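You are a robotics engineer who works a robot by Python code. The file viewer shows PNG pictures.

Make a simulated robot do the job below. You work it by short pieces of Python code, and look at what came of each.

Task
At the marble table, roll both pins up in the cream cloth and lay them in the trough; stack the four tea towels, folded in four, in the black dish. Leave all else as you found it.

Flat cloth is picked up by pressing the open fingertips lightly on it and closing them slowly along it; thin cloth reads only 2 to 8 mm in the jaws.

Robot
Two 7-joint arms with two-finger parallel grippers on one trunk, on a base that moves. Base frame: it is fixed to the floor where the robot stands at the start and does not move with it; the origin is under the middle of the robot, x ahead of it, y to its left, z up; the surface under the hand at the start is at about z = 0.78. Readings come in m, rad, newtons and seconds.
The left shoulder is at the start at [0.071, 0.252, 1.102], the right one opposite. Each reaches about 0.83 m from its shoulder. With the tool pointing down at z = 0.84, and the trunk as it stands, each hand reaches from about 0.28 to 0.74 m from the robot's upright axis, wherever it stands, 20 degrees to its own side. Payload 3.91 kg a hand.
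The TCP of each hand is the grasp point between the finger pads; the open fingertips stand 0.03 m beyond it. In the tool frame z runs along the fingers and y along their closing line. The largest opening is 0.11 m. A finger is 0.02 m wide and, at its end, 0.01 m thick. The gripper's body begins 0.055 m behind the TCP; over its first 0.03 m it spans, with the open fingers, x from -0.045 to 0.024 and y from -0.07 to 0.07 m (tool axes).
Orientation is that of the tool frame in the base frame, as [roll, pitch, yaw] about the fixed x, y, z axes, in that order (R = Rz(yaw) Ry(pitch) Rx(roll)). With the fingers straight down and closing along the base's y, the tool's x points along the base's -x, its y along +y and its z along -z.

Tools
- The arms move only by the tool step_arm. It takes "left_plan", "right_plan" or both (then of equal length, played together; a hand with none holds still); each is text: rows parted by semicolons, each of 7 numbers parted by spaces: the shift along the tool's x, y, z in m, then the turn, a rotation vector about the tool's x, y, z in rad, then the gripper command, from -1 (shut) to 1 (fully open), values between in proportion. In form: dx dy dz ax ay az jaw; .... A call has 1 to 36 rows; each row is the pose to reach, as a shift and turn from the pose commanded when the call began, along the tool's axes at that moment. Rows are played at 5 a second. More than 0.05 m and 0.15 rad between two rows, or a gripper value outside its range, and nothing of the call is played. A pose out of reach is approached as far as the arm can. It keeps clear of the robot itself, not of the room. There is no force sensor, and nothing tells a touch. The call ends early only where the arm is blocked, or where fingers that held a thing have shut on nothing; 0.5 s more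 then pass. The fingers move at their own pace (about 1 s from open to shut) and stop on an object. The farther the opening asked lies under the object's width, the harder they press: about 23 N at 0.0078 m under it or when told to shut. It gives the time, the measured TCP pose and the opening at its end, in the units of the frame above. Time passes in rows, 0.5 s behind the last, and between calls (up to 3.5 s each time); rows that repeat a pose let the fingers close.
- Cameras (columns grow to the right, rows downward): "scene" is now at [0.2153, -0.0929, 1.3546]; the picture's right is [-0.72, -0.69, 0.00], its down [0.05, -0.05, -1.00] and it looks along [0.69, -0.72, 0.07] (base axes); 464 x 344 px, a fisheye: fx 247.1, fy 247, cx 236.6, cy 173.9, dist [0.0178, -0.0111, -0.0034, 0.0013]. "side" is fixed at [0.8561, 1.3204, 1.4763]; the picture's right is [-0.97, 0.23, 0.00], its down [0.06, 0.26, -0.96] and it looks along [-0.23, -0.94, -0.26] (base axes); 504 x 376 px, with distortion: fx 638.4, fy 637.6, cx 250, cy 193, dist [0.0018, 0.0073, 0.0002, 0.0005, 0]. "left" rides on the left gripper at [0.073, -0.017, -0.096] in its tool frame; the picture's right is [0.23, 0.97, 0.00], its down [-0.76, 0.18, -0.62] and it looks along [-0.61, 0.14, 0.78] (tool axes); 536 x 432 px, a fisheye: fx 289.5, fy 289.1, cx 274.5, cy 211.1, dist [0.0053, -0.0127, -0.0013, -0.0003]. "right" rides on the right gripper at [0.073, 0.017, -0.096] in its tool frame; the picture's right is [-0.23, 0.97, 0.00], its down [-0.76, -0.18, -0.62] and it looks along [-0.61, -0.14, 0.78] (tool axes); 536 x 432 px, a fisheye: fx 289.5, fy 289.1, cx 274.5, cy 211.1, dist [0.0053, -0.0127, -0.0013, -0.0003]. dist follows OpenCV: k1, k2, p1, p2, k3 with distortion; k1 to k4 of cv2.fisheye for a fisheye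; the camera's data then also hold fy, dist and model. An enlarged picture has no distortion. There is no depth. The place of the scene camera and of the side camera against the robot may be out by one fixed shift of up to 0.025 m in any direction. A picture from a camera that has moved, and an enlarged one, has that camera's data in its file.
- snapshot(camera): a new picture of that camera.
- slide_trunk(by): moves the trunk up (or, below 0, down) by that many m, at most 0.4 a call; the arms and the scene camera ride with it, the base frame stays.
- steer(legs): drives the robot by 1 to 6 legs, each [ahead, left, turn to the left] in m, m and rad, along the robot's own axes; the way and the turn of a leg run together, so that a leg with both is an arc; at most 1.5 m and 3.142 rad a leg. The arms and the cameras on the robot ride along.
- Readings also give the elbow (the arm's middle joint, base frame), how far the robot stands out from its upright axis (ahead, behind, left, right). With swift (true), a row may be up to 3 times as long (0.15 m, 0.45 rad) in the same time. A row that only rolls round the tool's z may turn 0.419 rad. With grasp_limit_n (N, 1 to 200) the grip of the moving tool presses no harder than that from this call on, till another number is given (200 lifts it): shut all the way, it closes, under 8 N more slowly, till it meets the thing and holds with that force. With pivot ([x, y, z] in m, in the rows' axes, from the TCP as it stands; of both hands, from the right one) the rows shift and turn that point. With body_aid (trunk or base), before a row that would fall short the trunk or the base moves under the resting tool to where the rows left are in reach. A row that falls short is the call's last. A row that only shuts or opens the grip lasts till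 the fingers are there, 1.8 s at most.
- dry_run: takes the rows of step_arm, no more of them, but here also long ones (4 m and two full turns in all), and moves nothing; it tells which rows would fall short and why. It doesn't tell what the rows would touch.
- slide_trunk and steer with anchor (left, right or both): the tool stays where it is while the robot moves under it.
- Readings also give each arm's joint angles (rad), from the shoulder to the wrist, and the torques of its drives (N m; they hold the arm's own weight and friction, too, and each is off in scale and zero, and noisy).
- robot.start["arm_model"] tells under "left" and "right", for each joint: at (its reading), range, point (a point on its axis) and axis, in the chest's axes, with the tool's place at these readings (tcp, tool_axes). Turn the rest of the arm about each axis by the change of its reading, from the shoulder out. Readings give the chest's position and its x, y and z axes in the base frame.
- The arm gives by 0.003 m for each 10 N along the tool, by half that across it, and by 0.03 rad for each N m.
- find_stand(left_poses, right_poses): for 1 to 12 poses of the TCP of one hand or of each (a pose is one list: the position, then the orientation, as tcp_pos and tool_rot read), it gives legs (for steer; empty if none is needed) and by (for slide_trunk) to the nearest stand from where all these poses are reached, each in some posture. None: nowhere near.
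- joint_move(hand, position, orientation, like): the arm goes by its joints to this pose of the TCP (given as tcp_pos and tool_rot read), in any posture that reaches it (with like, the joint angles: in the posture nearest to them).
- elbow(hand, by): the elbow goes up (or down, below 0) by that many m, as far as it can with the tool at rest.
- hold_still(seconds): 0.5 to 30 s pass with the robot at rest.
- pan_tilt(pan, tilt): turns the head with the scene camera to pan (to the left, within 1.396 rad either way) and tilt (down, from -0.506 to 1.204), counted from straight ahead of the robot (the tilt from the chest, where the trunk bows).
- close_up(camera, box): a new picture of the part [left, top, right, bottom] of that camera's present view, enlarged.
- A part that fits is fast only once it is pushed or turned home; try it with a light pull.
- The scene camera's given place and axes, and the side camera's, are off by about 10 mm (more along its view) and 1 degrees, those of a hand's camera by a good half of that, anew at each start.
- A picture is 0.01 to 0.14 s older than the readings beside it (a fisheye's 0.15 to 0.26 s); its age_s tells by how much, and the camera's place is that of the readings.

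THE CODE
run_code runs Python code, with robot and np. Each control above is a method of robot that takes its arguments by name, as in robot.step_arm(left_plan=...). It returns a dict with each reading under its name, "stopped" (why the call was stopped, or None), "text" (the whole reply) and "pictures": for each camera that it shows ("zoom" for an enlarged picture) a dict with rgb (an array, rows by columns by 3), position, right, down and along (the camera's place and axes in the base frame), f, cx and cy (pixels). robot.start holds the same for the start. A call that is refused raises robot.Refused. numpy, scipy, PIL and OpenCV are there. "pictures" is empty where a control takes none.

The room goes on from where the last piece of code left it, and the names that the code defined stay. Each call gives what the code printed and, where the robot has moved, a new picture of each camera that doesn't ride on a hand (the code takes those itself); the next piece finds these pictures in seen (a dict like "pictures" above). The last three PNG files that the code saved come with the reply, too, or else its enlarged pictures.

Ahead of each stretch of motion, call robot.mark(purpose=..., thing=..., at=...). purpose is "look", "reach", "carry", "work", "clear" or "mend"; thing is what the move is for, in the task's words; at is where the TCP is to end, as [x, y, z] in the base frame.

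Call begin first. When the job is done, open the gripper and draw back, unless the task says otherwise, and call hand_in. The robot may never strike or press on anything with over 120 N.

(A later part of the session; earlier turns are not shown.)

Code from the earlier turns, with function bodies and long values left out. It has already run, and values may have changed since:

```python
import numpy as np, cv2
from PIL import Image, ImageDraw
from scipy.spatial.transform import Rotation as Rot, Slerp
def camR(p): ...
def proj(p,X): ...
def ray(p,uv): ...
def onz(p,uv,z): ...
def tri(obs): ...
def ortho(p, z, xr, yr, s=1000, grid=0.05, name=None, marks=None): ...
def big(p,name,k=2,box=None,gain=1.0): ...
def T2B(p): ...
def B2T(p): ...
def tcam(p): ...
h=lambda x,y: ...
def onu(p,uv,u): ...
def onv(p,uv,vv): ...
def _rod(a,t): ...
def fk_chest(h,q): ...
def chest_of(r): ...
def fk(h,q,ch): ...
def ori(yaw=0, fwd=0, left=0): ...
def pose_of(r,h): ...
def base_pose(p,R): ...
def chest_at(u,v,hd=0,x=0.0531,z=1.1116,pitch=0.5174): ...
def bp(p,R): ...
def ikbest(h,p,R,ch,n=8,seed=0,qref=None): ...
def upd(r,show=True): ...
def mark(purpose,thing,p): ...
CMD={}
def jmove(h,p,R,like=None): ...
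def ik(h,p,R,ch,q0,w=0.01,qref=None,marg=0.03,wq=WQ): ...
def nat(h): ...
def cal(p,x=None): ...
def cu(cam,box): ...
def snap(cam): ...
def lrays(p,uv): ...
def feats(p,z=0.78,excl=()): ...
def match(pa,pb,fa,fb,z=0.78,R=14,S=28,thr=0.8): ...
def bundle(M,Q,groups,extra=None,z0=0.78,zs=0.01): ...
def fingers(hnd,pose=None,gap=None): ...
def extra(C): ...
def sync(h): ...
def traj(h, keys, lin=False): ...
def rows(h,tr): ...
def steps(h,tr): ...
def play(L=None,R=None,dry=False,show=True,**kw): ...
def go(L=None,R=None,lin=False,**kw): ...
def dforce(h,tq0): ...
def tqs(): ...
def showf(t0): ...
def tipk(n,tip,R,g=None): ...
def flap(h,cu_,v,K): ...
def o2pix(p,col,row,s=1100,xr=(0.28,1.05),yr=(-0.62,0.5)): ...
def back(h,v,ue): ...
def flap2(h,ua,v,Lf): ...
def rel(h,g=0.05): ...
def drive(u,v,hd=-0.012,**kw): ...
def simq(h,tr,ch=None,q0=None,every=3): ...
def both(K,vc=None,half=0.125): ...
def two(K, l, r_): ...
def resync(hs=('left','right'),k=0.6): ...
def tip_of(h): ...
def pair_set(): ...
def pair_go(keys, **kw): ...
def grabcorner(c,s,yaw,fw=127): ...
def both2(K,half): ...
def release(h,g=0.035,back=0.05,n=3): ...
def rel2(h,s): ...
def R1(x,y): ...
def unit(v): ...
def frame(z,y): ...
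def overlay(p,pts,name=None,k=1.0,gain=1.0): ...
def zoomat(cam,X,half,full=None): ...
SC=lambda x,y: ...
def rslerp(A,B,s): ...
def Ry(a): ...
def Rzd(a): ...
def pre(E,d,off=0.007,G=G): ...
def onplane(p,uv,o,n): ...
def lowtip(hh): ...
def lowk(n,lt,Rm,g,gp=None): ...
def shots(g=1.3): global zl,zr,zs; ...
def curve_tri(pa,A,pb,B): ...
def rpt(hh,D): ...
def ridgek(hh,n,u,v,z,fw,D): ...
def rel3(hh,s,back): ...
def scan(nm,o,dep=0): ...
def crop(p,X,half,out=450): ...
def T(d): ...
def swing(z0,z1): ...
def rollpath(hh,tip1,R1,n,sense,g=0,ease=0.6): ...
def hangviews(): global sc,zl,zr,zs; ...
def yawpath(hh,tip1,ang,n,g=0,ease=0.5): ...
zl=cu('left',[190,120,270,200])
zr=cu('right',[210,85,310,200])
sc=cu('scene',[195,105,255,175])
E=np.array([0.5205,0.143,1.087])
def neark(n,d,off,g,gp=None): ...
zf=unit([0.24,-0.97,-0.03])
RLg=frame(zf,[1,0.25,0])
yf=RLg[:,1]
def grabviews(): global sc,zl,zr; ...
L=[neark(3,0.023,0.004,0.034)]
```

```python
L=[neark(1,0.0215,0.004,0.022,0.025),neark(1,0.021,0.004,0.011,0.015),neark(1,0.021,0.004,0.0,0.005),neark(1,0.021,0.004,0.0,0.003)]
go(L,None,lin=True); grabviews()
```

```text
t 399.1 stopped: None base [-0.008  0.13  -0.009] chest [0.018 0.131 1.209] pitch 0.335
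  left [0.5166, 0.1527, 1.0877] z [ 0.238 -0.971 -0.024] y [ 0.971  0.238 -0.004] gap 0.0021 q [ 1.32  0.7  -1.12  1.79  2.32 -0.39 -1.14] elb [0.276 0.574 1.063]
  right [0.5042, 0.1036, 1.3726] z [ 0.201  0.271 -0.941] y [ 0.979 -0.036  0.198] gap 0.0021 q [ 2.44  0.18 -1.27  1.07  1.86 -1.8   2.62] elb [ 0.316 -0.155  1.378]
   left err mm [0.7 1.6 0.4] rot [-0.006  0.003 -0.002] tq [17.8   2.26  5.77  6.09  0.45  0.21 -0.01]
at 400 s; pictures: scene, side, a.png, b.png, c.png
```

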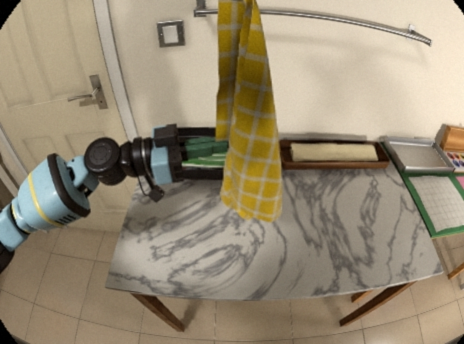

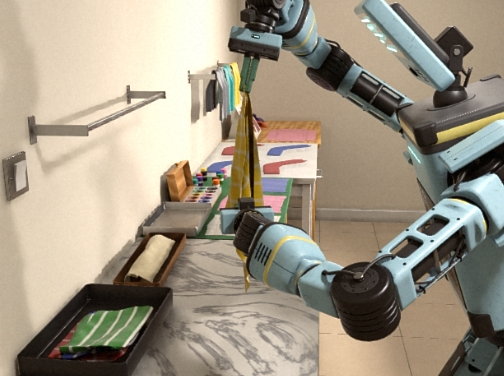

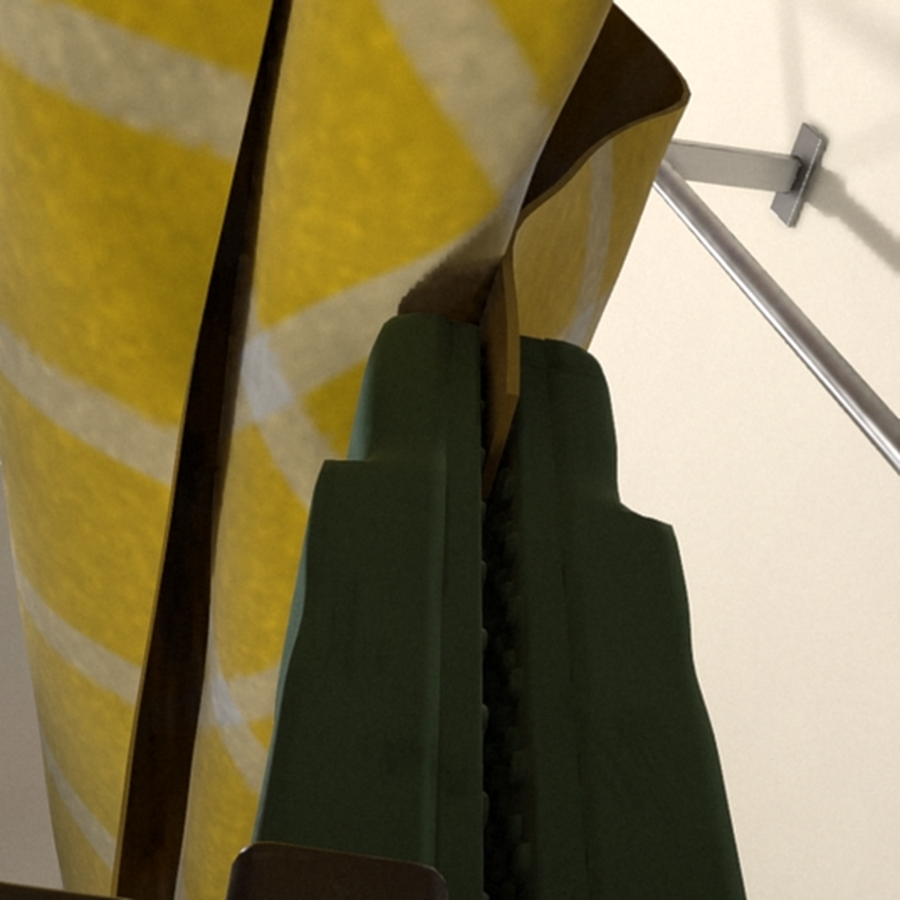

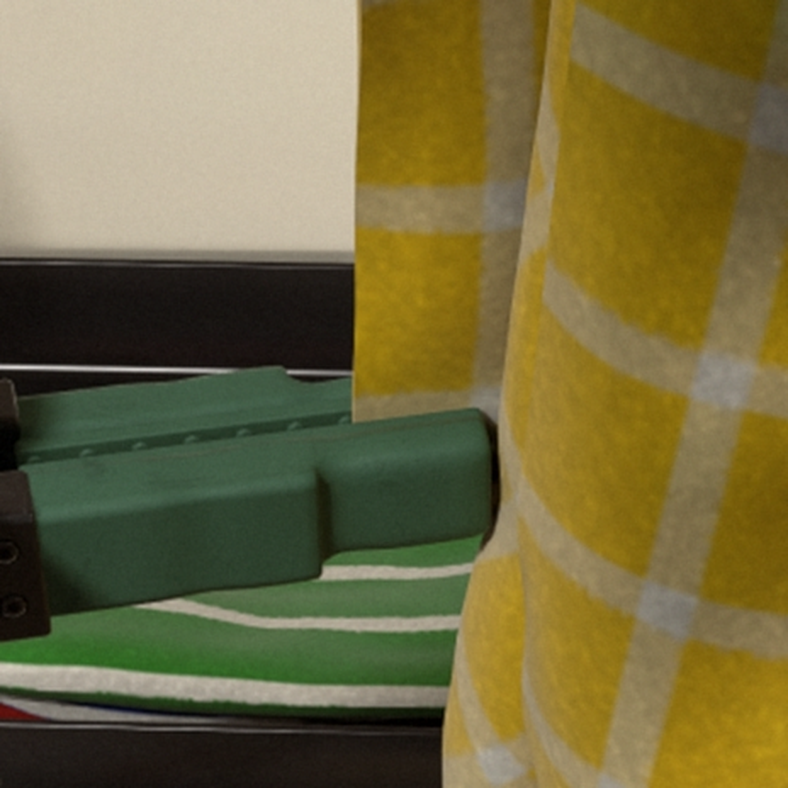

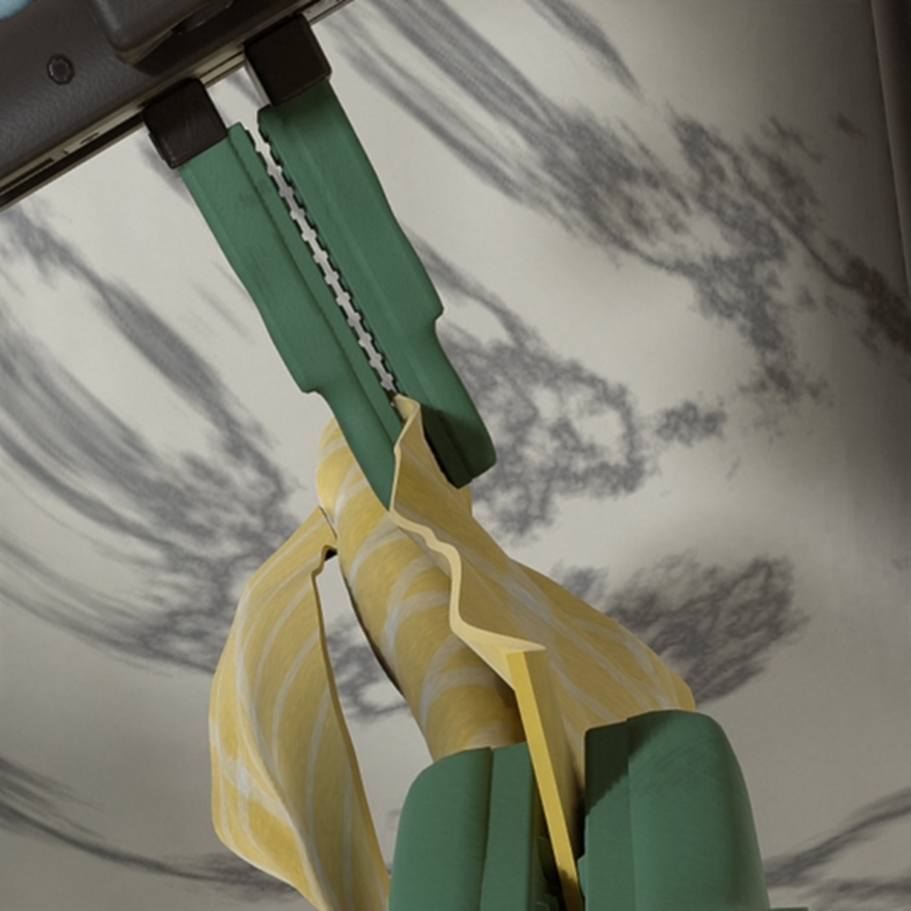

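```python
def oriR(f,beta,tilt=0):
    b=np.radians(beta); return Rot.from_euler('x',-tilt,degrees=True).as_matrix()@Ry(-f)@frame([0,np.cos(b),-np.sin(b)],[1,0,0])
print(oriR(35,12),oriR(90,0,45))
a0,b0=tip_of('left'),tip_of('right'); RL0,RR0=CMD['left'][1],CMD['right'][1]
VC=0.115; RL1=ori(-90,58); RR1=oriR(35,14); a1=np.array([0.50,VC+0.128,1.28]); b1=np.array([0.497,VC-0.128,1.28])
n=17; TL=[];TR=[]
for i in range(1,n+1):
    s=i/n; s=0.55*s+0.45*(3*s*s-2*s**3); th=np.pi/2*s
    b=b0+(b1-b0)*np.array([s,s,s**2]); ln=0.258*(1-s)+0.256*s-0.014*np.sin(np.pi*s)
    dd=unit(unit(a0-b0)*np.cos(th)+unit(a1-b1)*np.sin(th)); a=b+dd*ln
    Rl,Rr=rslerp(RL0,RL1,s),rslerp(RR0,RR1,s)
    TL.append((a-0.03*Rl[:,2],Rl,0)); TR.append((b-0.03*Rr[:,2],Rr,0))
play(TL,TR,dry=True); simq('left',TL); simq('right',TR)
```

```text
[[-0.561  0.819  0.119]
 [ 0.208  0.     0.978]
 [ 0.801  0.574 -0.17 ]] [[-1.     0.     0.   ]
 [ 0.     0.707  0.707]
 [ 0.     0.707 -0.707]]
17 rows {'left': (np.float64(0.018), 0.122), 'right': (np.float64(0.013), 0.081)}
every row is in reach
left 2 [ 1.65  0.87 -1.43  1.93  2.1  -0.27 -0.85] e 0.0 0.0 elb [0.27 0.61 1.15] wr [0.45 0.36 1.14]
left 5 [ 2.03  0.96 -1.69  2.07  1.47 -0.36 -0.19] e 0.0 0.0 elb [0.26 0.64 1.23] wr [0.42 0.37 1.21]
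left 8 [ 2.23  0.96 -1.67  2.17  1.25 -0.74 -0.  ] e 0.0 0.0 elb [0.25 0.64 1.27] wr [0.38 0.36 1.29]
left 11 [ 2.43  0.86 -1.67  2.2   1.21 -1.09  0.03] e 0.0 0.0 elb [0.25 0.61 1.32] wr [0.35 0.32 1.34]
left 14 [ 2.58  0.7  -1.7   2.17  1.22 -1.35  0.01] e 0.0 0.0 elb [0.26 0.57 1.37] wr [0.32 0.27 1.38]
left 16 [ 2.65  0.61 -1.71  2.13  1.22 -1.45 -0.01] e 0.0 0.0 elb [0.26 0.55 1.39] wr [0.31 0.24 1.4 ]
right 2 [ 2.37  0.32 -1.21  1.24  1.87 -1.69  2.61] e 0.0 0.0 elb [ 0.32 -0.2   1.36] wr [0.46 0.01 1.54]
right 5 [ 2.26  0.49 -1.11  1.43  1.89 -1.54  2.55] e 0.0 0.0 elb [ 0.32 -0.26  1.32] wr [ 0.45 -0.06  1.51]
right 8 [ 2.09  0.66 -1.    1.59  1.94 -1.36  2.42] e 0.0 0.0 elb [ 0.3  -0.31  1.27] wr [ 0.45 -0.12  1.46]
right 11 [ 1.88  0.79 -0.88  1.69  2.05 -1.2   2.22] e 0.0 0.0 elb [ 0.28 -0.34  1.21] wr [ 0.45 -0.17  1.41]
right 14 [ 1.67  0.85 -0.76  1.73  2.18 -1.1   1.98] e 0.0 0.0 elb [ 0.26 -0.36  1.17] wr [ 0.46 -0.21  1.35]
right 16 [ 1.56  0.87 -0.69  1.73  2.25 -1.08  1.86] e 0.0 0.0 elb [ 0.26 -0.37  1.15] wr [ 0.47 -0.23  1.32]
at 400 s; pictures: scene, side
```

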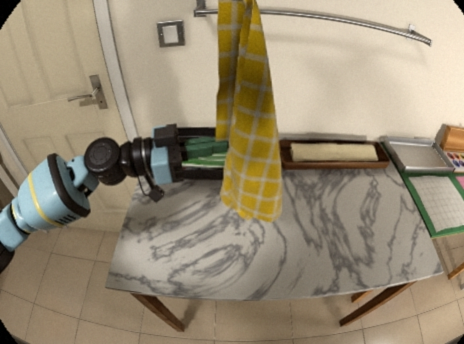

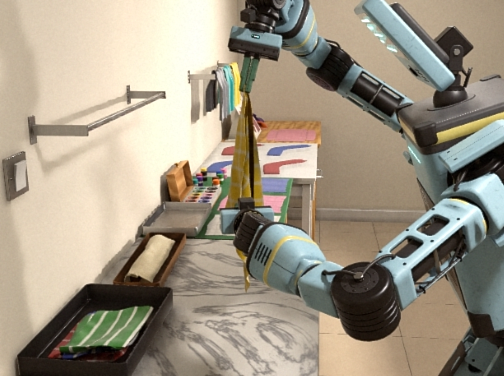

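```python
mark('work','yellow tea towel',TL[-1][0])
play(TL,TR)
full=snap('scene'); big(full,'a.png',2)
zs=cu('side',[190,70,350,330]); big(zs,'b.png',2)
```

```text
t 403.7 stopped: None base [-0.008  0.13  -0.009] chest [0.018 0.131 1.209] pitch 0.334
  left [0.4749, 0.245, 1.2962] z [ 0.848 -0.005 -0.53 ] y [0.531 0.005 0.848] gap 0.0021 q [ 2.65  0.62 -1.72  2.13  1.22 -1.44 -0.  ] elb [0.256 0.549 1.395]
  right [0.4927, -0.0411, 1.2858] z [ 0.14   0.97  -0.198] y [ 0.819 -0.001  0.574] gap 0.0021 q [ 1.58  0.88 -0.72  1.73  2.26 -1.06  1.85] elb [ 0.254 -0.368  1.15 ]
   left err mm [0.3 2.  0.3] rot [-0.007  0.001 -0.001] tq [15.23 -1.19  4.53 -4.88 -0.62 -0.08 -0.06]
   right err mm [-0.1  1.  -0.1] rot [ 0.001 -0.001 -0.001] tq [15.83  2.26  7.69  0.52  0.48  0.73  0.03]
at 405 s; pictures: scene, side, a.png, b.png
```

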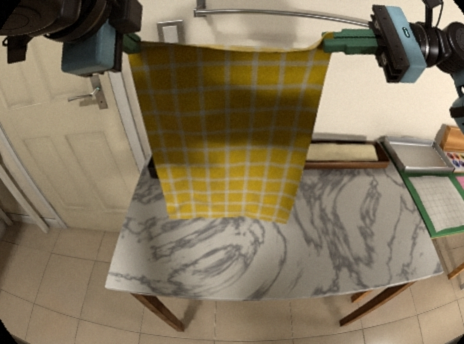

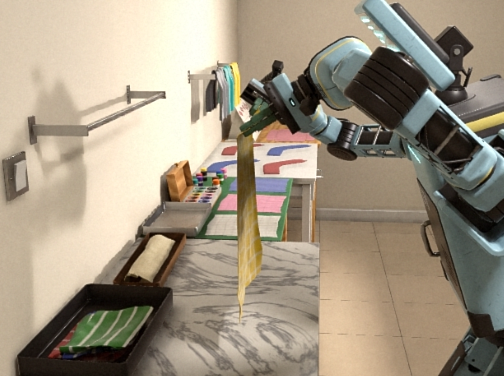

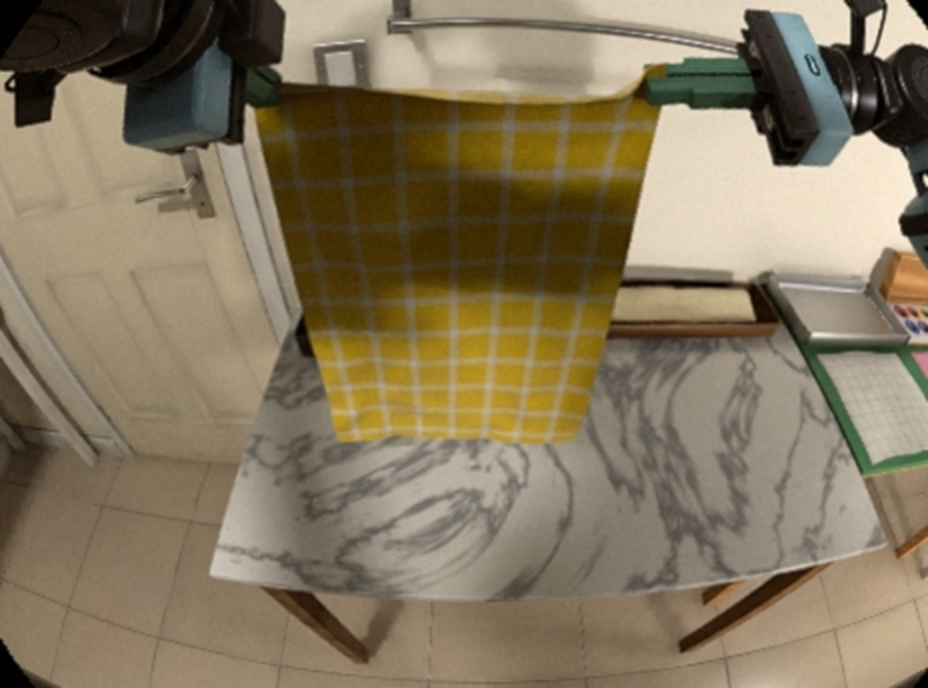

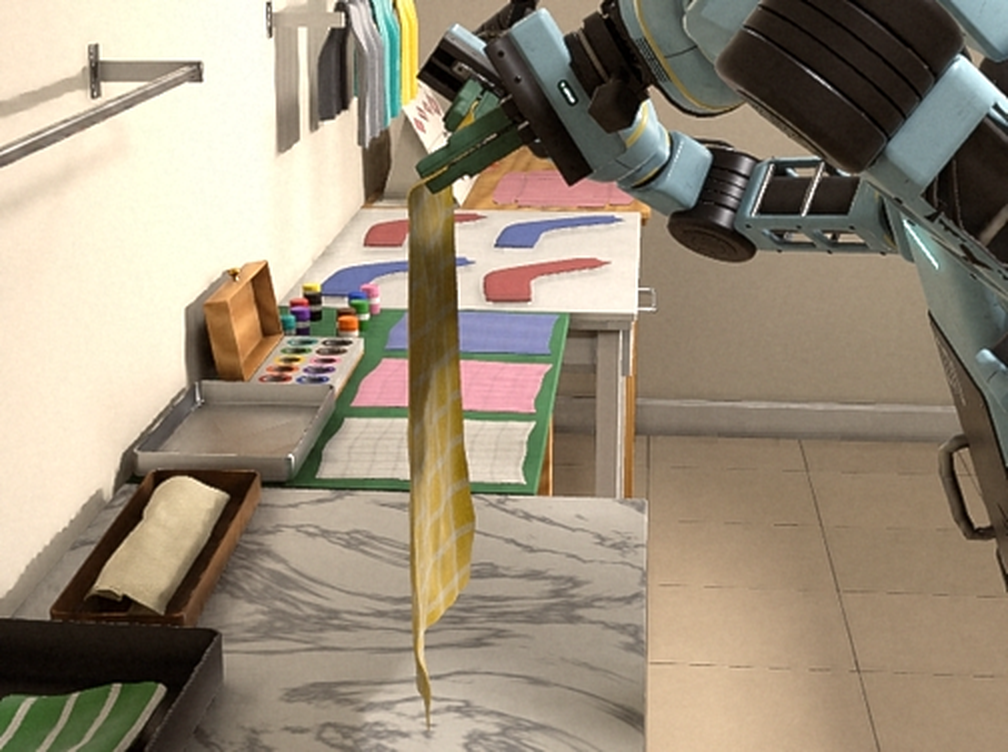

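```python
sc=cu('scene',[150,150,310,240]); big(sc,'a.png',2.4)
zs=cu('side',[215,245,290,330]); big(zs,'b.png',2)
sc2=cu('scene',[110,0,360,100]); big(sc2,'c.png',2.4)
```

```text
at 406 s; pictures: a.png, b.png, c.png
```

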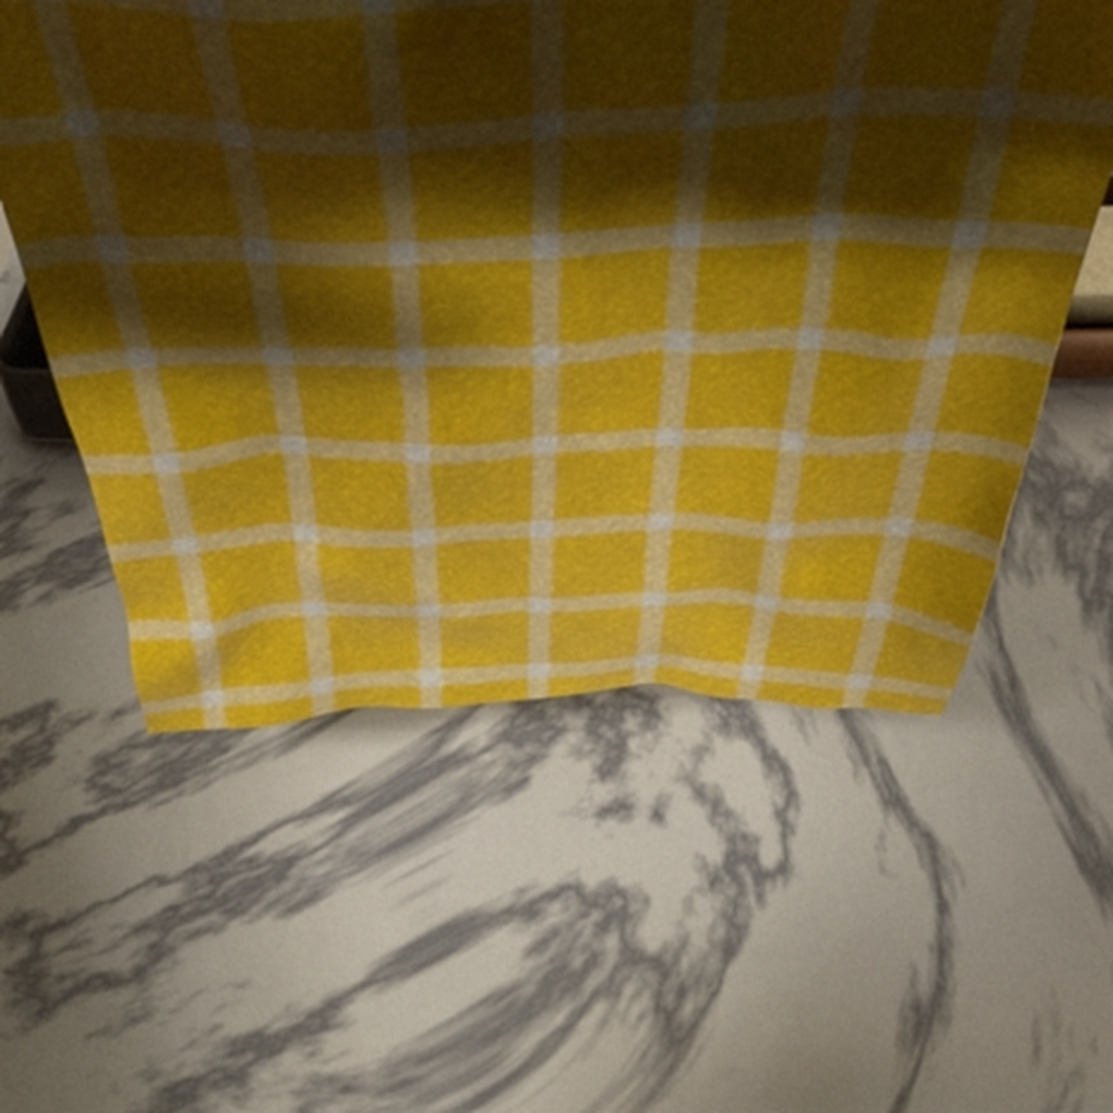

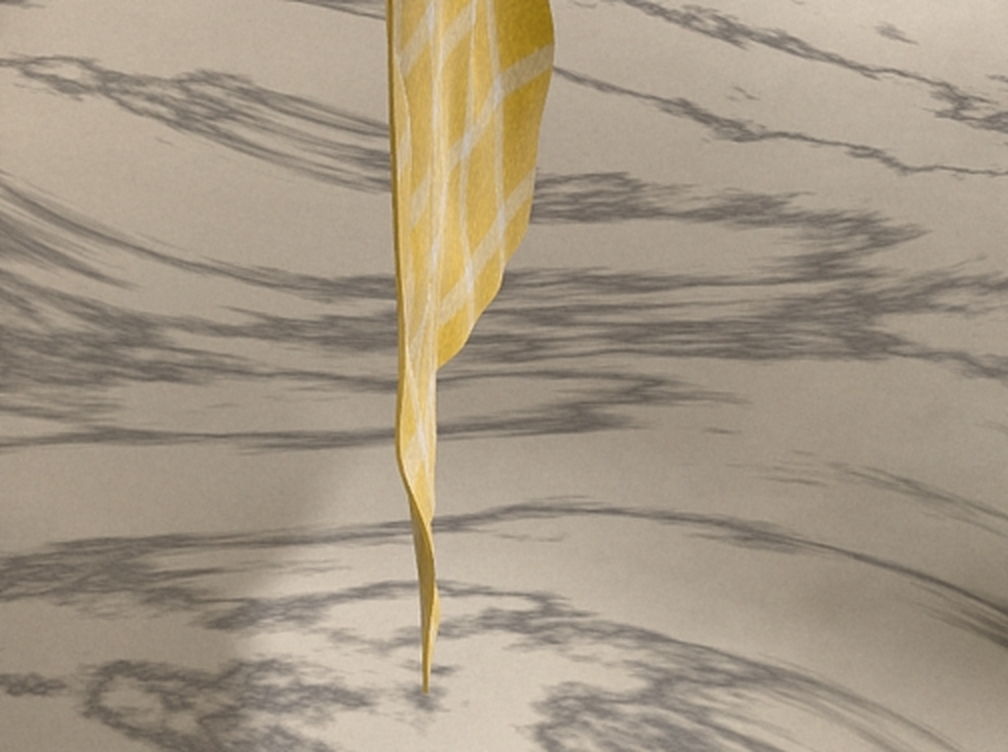

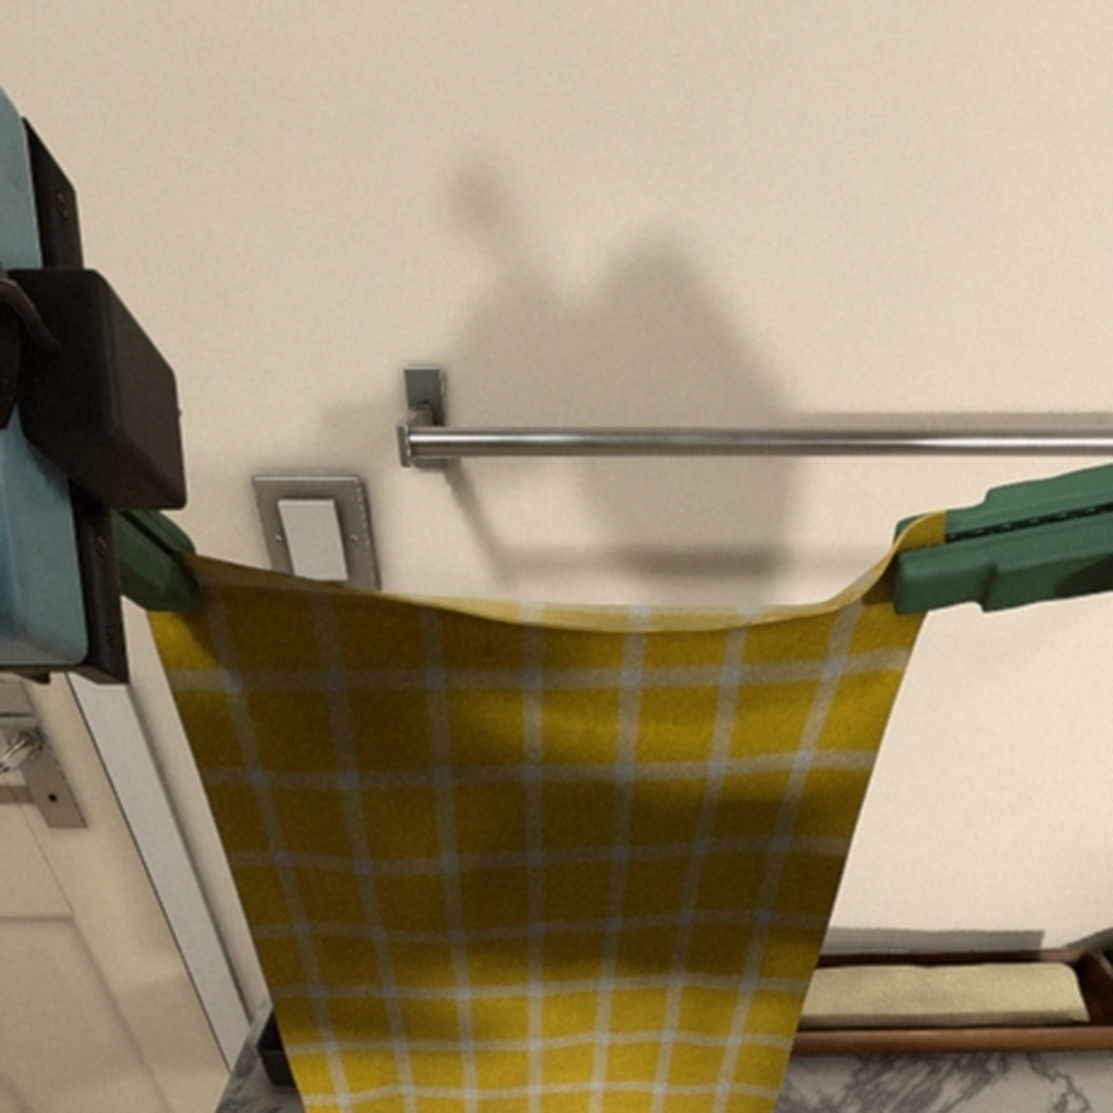

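```python
A=tri([(cal(sc),np.array([148,733])/2.4),(cal(zs),np.array([426,692])/2)]); B=tri([(cal(sc),np.array([944,715])/2.4),(cal(zs),np.array([505,270])/2)])
print(A,B,np.linalg.norm(A[0]-B[0]))
print(tip_of('left'),tip_of('right'))
for a in [(945,512),(895,545),(830,602),(650,630),(400,597),(195,555),(150,610),(925,615)]:
    print(a,[np.round(onplane(sc2,np.array(a)/2.4,np.array([u,0,0]),np.array([1.,0,0])),3).tolist() for u in (0.48,0.50)])
big(cu('right',[200,90,360,250]),'a.png',1.6); big(cu('left',[190,90,350,250]),'b.png',1.6)
```

```text
(array([0.503, 0.27 , 0.864]), [0.002, 0.002]) (array([ 0.508, -0.017,  0.858]), [0.0004, 0.0004]) 0.2872741786915727
[0.5   0.243 1.28 ] [ 0.497 -0.013  1.28 ]
(945, 512) [[0.48, -0.015, 1.298], [0.5, -0.023, 1.294]]
(895, 545) [[0.48, -0.001, 1.289], [0.5, -0.008, 1.285]]
(830, 602) [[0.48, 0.016, 1.272], [0.5, 0.01, 1.267]]
(650, 630) [[0.48, 0.077, 1.264], [0.5, 0.075, 1.258]]
(400, 597) [[0.48, 0.163, 1.274], [0.5, 0.166, 1.269]]
(195, 555) [[0.48, 0.228, 1.287], [0.5, 0.235, 1.282]]
(150, 610) [[0.48, 0.248, 1.271], [0.5, 0.257, 1.265]]
(925, 615) [[0.48, -0.017, 1.268], [0.5, -0.026, 1.262]]
at 406 s; pictures: a.png, b.png
```

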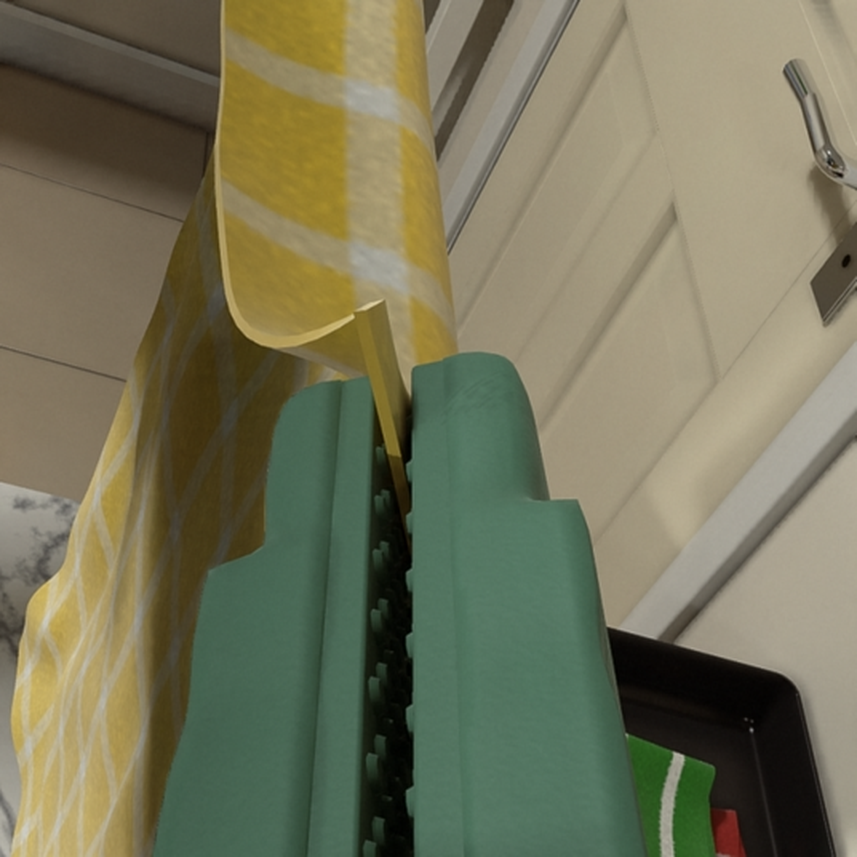

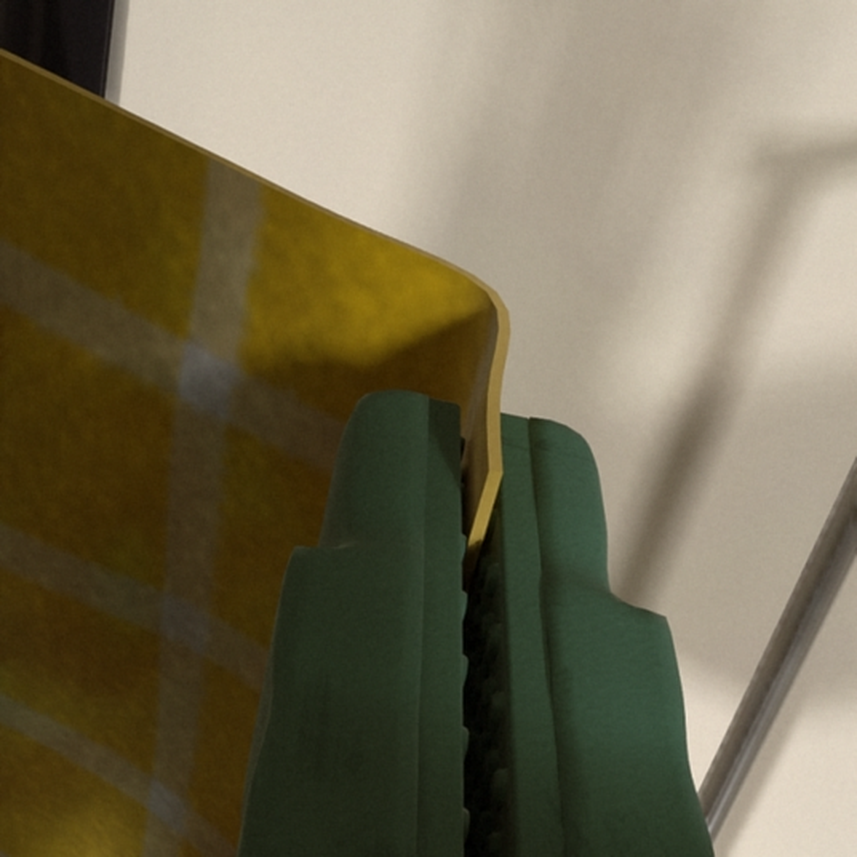

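```python
K=[(6,0.444,1.218,50),(2,0.474,1.188,47),(3,0.573,1.088,39),(4,0.672,0.990,30)]
VL,VR=0.2445,-0.0145
L=[tipk(n,[u+0.001,VL,z-0.002],ori(-90,fw)) for n,u,z,fw in K]
R=[tipk(n,[u-0.003,VR,z+0.002],oriR(35,16)) for n,u,z,fw in K]
go(L,R,dry=True); simq('right',traj('right',R)); simq('left',traj('left',L))
for p,Rm,g in traj('left',L): print(np.round(p+0.03*Rm[:,2],3))
```

```text
15 rows {'left': (np.float64(0.053), 0.05), 'right': (np.float64(0.052), 0.01)}
every row is in reach
right 2 [ 1.47  1.02 -0.69  1.96  2.28 -0.96  1.89] e 0.0 0.0 elb [ 0.21 -0.4   1.14] wr [ 0.41 -0.23  1.3 ]
right 5 [ 1.37  1.06 -0.69  2.02  2.27 -0.9   1.83] e 0.0 0.0 elb [ 0.2  -0.41  1.13] wr [ 0.41 -0.23  1.27]
right 8 [ 1.31  0.94 -0.74  1.81  2.24 -0.95  1.64] e 0.0 0.0 elb [ 0.22 -0.38  1.1 ] wr [ 0.46 -0.23  1.21]
right 11 [ 1.31  0.67 -0.79  1.3   2.22 -1.11  1.29] e 0.0 0.0 elb [ 0.27 -0.31  1.07] wr [ 0.56 -0.23  1.11]
right 14 [ 1.45  0.37 -0.81  0.59  2.22 -1.33  0.93] e 0.0 0.0 elb [ 0.33 -0.22  1.08] wr [ 0.63 -0.23  1.04]
left 2 [ 2.67  0.63 -1.69  2.27  1.31 -1.5   0.1 ] e 0.0 0.0 elb [0.25 0.55 1.4 ] wr [0.27 0.24 1.38]
left 5 [ 2.62  0.63 -1.72  2.31  1.32 -1.49  0.14] e 0.0 0.0 elb [0.26 0.55 1.39] wr [0.28 0.24 1.36]
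left 8 [ 2.48  0.61 -1.82  2.16  1.22 -1.38  0.05] e 0.0 0.0 elb [0.29 0.55 1.35] wr [0.35 0.24 1.31]
left 11 [ 2.24  0.5  -1.91  1.77  1.19 -1.17 -0.17] e 0.0 0.0 elb [0.33 0.51 1.29] wr [0.47 0.24 1.23]
left 14 [ 2.07  0.36 -1.91  1.33  1.31 -1.05 -0.46] e 0.0 0.0 elb [0.36 0.47 1.24] wr [0.56 0.24 1.18]
[0.478 0.243 1.272]
[0.462 0.244 1.263]
[0.453 0.244 1.252]
[0.448 0.244 1.241]
[0.446 0.244 1.229]
[0.445 0.244 1.216]
[0.455 0.244 1.203]
[0.475 0.244 1.186]
[0.503 0.244 1.157]
[0.54  0.244 1.12 ]
[0.574 0.244 1.086]
[0.602 0.244 1.058]
[0.628 0.244 1.033]
[0.652 0.244 1.009]
[0.673 0.244 0.988]
at 406 s; pictures: scene, side
```

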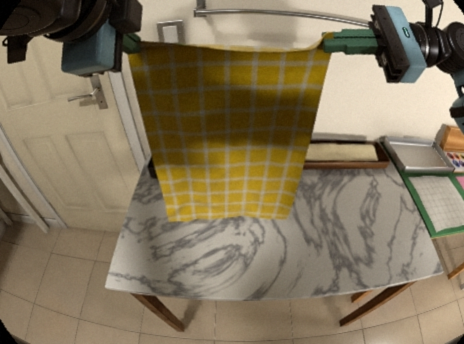

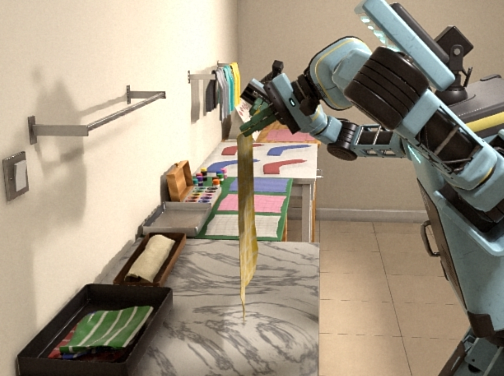

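```python
UZ=[(0.490,1.272),(0.480,1.262),(0.470,1.251),(0.459,1.24),(0.449,1.229),(0.444,1.217),(0.454,1.205),(0.474,1.187),(0.50,1.162),(0.53,1.132),(0.562,1.10),(0.594,1.068),(0.624,1.038),(0.650,1.012),(0.672,0.99)]
fws=np.interp(range(15),[-1,5,14],[58,50,30])
L=[tipk(1,[u+0.001,VL,z-0.002],ori(-90,fw)) for (u,z),fw in zip(UZ,fws)]
R=[tipk(1,[u-0.003,VR,z+0.002],oriR(35+i*0.5,14+i*0.4)) for i,(u,z) in enumerate(UZ)]
mark('work','yellow tea towel',L[-1][1])
go(L,R,lin=True)
sc=cu('scene',[150,130,310,270]); big(sc,'a.png',2.2)
ortho(cal(sc),0.783,(0.40,0.70),(-0.07,0.32),s=2500,name='b.png')
zs=cu('side',[150,215,300,365]); big(zs,'c.png',2)
```

```text
t 410.2 stopped: None base [-0.008  0.13  -0.009] chest [0.019 0.131 1.209] pitch 0.336
  left [0.6588, 0.2452, 1.0144] z [ 0.502  0.002 -0.865] y [0.865 0.005 0.502] gap 0.0021 q [ 2.06  0.36 -1.91  1.33  1.31 -1.06 -0.46] elb [0.36  0.468 1.243]
  right [0.6618, -0.0413, 0.9981] z [ 0.224  0.941 -0.254] y [0.744 0.003 0.668] gap 0.0021 q [ 1.37  0.43 -0.78  0.8   2.14 -1.2   0.92] elb [ 0.312 -0.246  1.062]
   left err mm [0.8 0.7 0.4] rot [-0.001 -0.002  0.005] tq [24.17  0.32  5.29 -1.2  -0.24 -0.11  0.  ]
   right err mm [-0.4  1.5 -1.4] rot [-0.004  0.002 -0.   ] tq [20.16  3.26  5.51  4.86  0.89  0.26  0.04]
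at 411 s; pictures: scene, side, a.png, b.png, c.png
```

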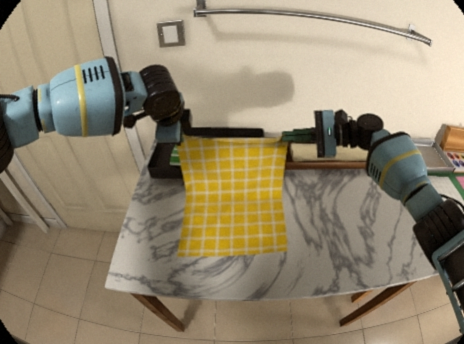

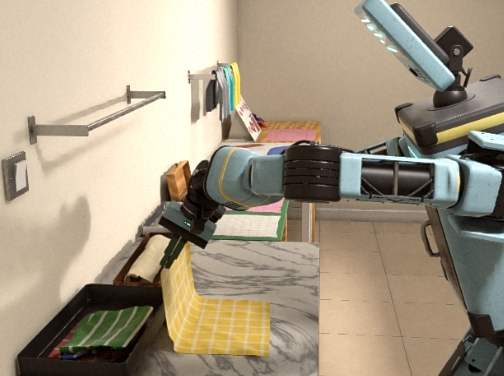

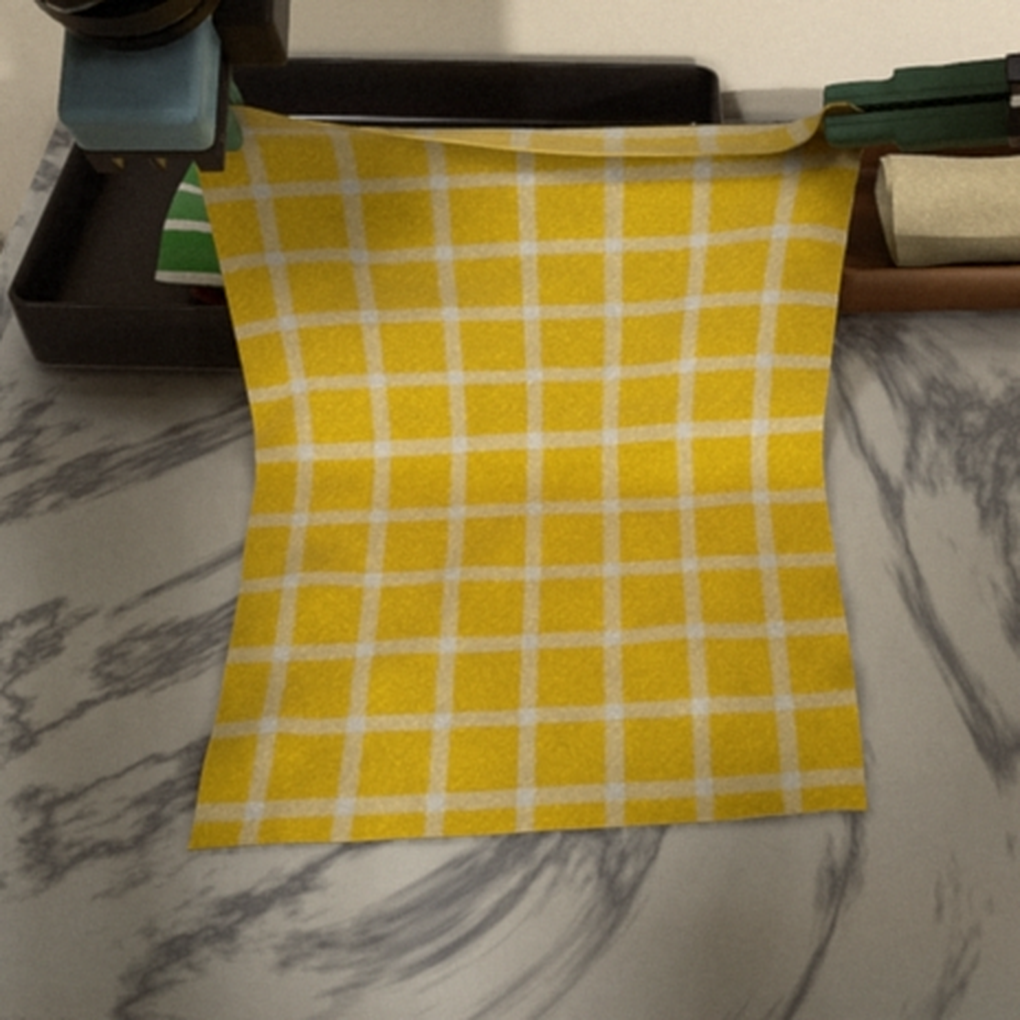

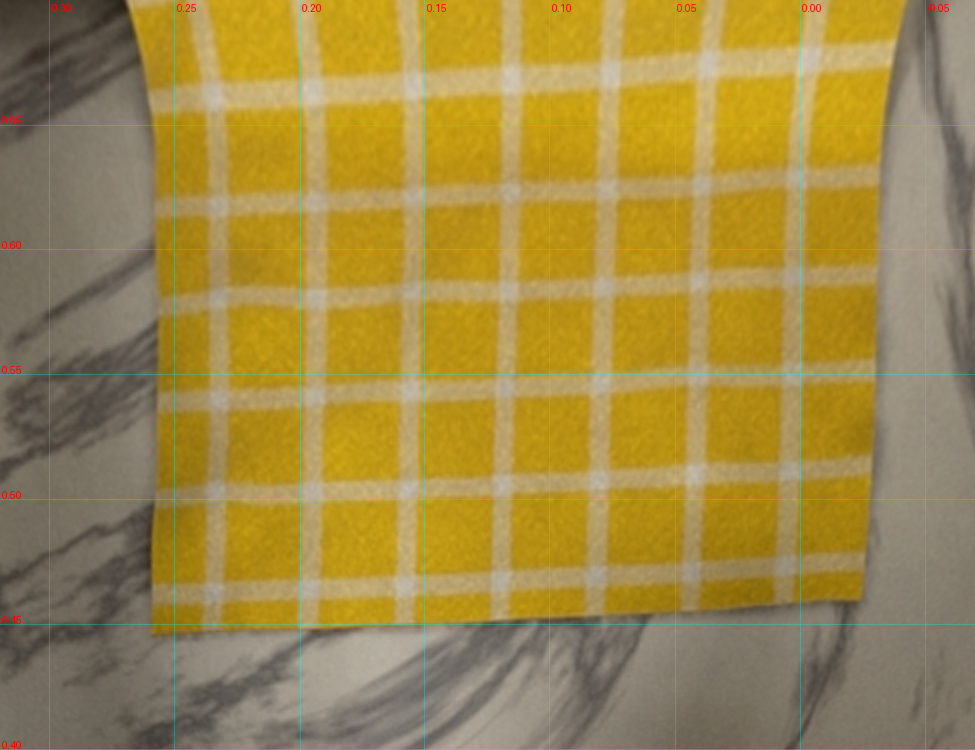

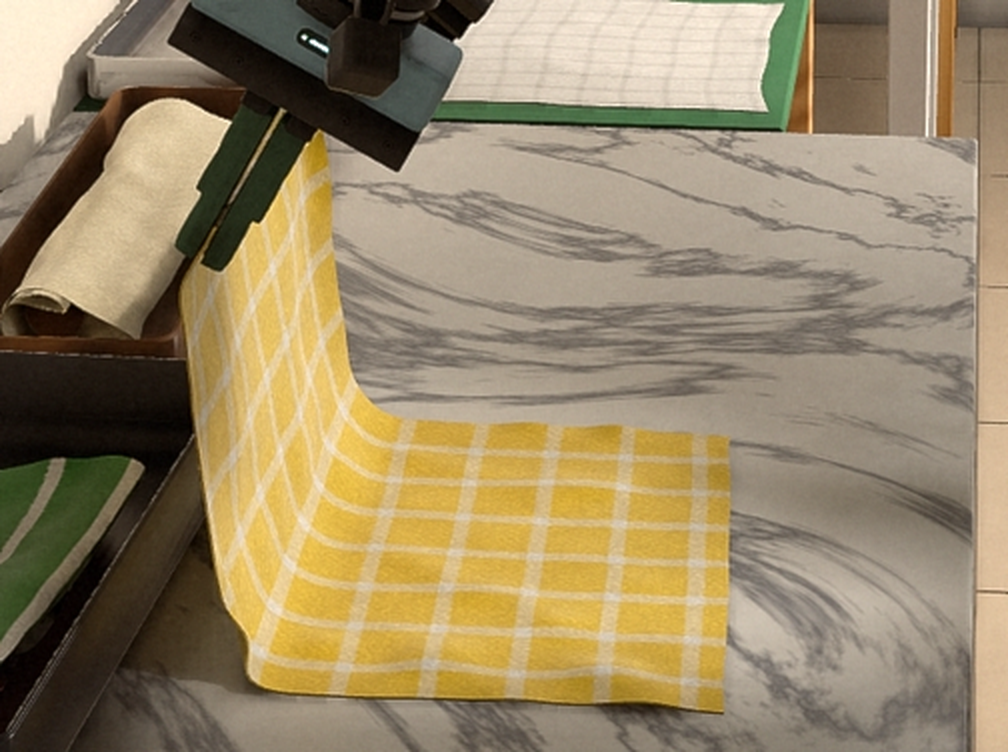

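```python
l=(0.469,0.2435); r_=(0.481,-0.0155)
K=[(2,0.14,0.955,34,(52,13,5)),(3,0.058,0.882,39,(70,2,20)),(3,0.004,0.822,44,(86,-9,39)),(2,0.0,0.7945,46,(90,-12,45))]
L=[tipk(n,[l[0]+du,l[1],z],ori(-90,fw)) for n,du,z,fw,o in K]
R=[tipk(n,[r_[0]+du-(0.008 if du>0.1 else 0),r_[1],z],oriR(*o)) for n,du,z,fw,o in K]
print(steps('left',traj('left',L)),steps('right',traj('right',R))); simq('right',traj('right',R),every=2)
```

```text
(np.float64(0.039), 0.036) (np.float64(0.034), 0.167)
right 1 [ 1.18  0.53 -0.72  1.05  2.17 -1.17  0.74] e 0.0 0.0 elb [ 0.27 -0.28  1.02] wr [ 0.57 -0.23  1.  ]
right 3 [ 1.07  0.58 -0.73  1.17  2.12 -1.2   0.5 ] e 0.0 0.0 elb [ 0.24 -0.29  1.  ] wr [ 0.54 -0.22  0.97]
right 5 [ 1.04  0.62 -0.8   1.24  2.   -1.24  0.34] e 0.0 0.0 elb [ 0.23 -0.3   1.  ] wr [ 0.52 -0.21  0.96]
right 7 [ 1.07  0.63 -0.91  1.29  1.84 -1.3   0.28] e 0.0 0.0 elb [ 0.24 -0.3   1.01] wr [ 0.52 -0.19  0.96]
right 9 [ 1.11  0.59 -0.98  1.24  1.76 -1.33  0.24] e 0.0 0.0 elb [ 0.25 -0.29  1.01] wr [ 0.53 -0.17  0.95]
at 411 s; pictures: none, as the robot has not moved
```

```python
K=[(3,0.135,0.95,34,(55,12,7)),(3,0.058,0.882,39,(71,2,21)),(3,0.004,0.822,44,(85,-8,38)),(2,0.0,0.7945,46,(90,-12,45))]
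L=[tipk(n,[l[0]+du,l[1],z],ori(-90,fw)) for n,du,z,fw,o in K]
R=[tipk(n,[r_[0]+du-(0.008 if du>0.1 else 0),r_[1],z],oriR(*o)) for n,du,z,fw,o in K]
print(steps('left',traj('left',L)),steps('right',traj('right',R)))
mark('work','yellow tea towel',L[-1][1])
go(L,R)
sc=cu('scene',[150,170,310,280]); big(sc,'a.png',2.2)
ortho(cal(sc),0.784,(0.40,0.70),(-0.07,0.32),s=2500,name='b.png')
W=Image.new('RGB',(1400,700)); W.paste(Image.fromarray(cu('left',[160,70,380,290])['rgb']).resize((700,700),Image.LANCZOS),(0,0)); W.paste(Image.fromarray(cu('right',[160,40,380,260])['rgb']).resize((700,700),Image.LANCZOS),(700,0)); W.save('c.png')
```

```text
(np.float64(0.037), 0.031) (np.float64(0.032), 0.143)
t 413.9 stopped: None base [-0.008  0.13  -0.009] chest [0.018 0.131 1.208] pitch 0.336
  left [0.4476, 0.2435, 0.8158] z [ 0.717 -0.005 -0.697] y [0.697 0.002 0.717] gap 0.0021 q [ 1.7   0.44 -2.21  2.    0.22 -1.34  0.54] elb [0.343 0.499 1.119]
  right [0.4866, -0.0354, 0.8148] z [-0.207  0.688 -0.696] y [-0.004  0.711  0.703] gap 0.0021 q [ 1.13  0.59 -1.01  1.24  1.77 -1.32  0.24] elb [ 0.25  -0.289  1.009]
   left err mm [ 0.2 -0.   0.5] rot [-0.005  0.003 -0.002] tq [16.73  0.38  4.2   4.71 -0.4  -0.36 -0.05]
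   right err mm [-0.6  0.8 -0.4] rot [-0.005 -0.003  0.002] tq [15.97  3.87  6.48  4.08  0.62  0.05  0.04]
at 414 s; pictures: scene, side, a.png, b.png, c.png
```

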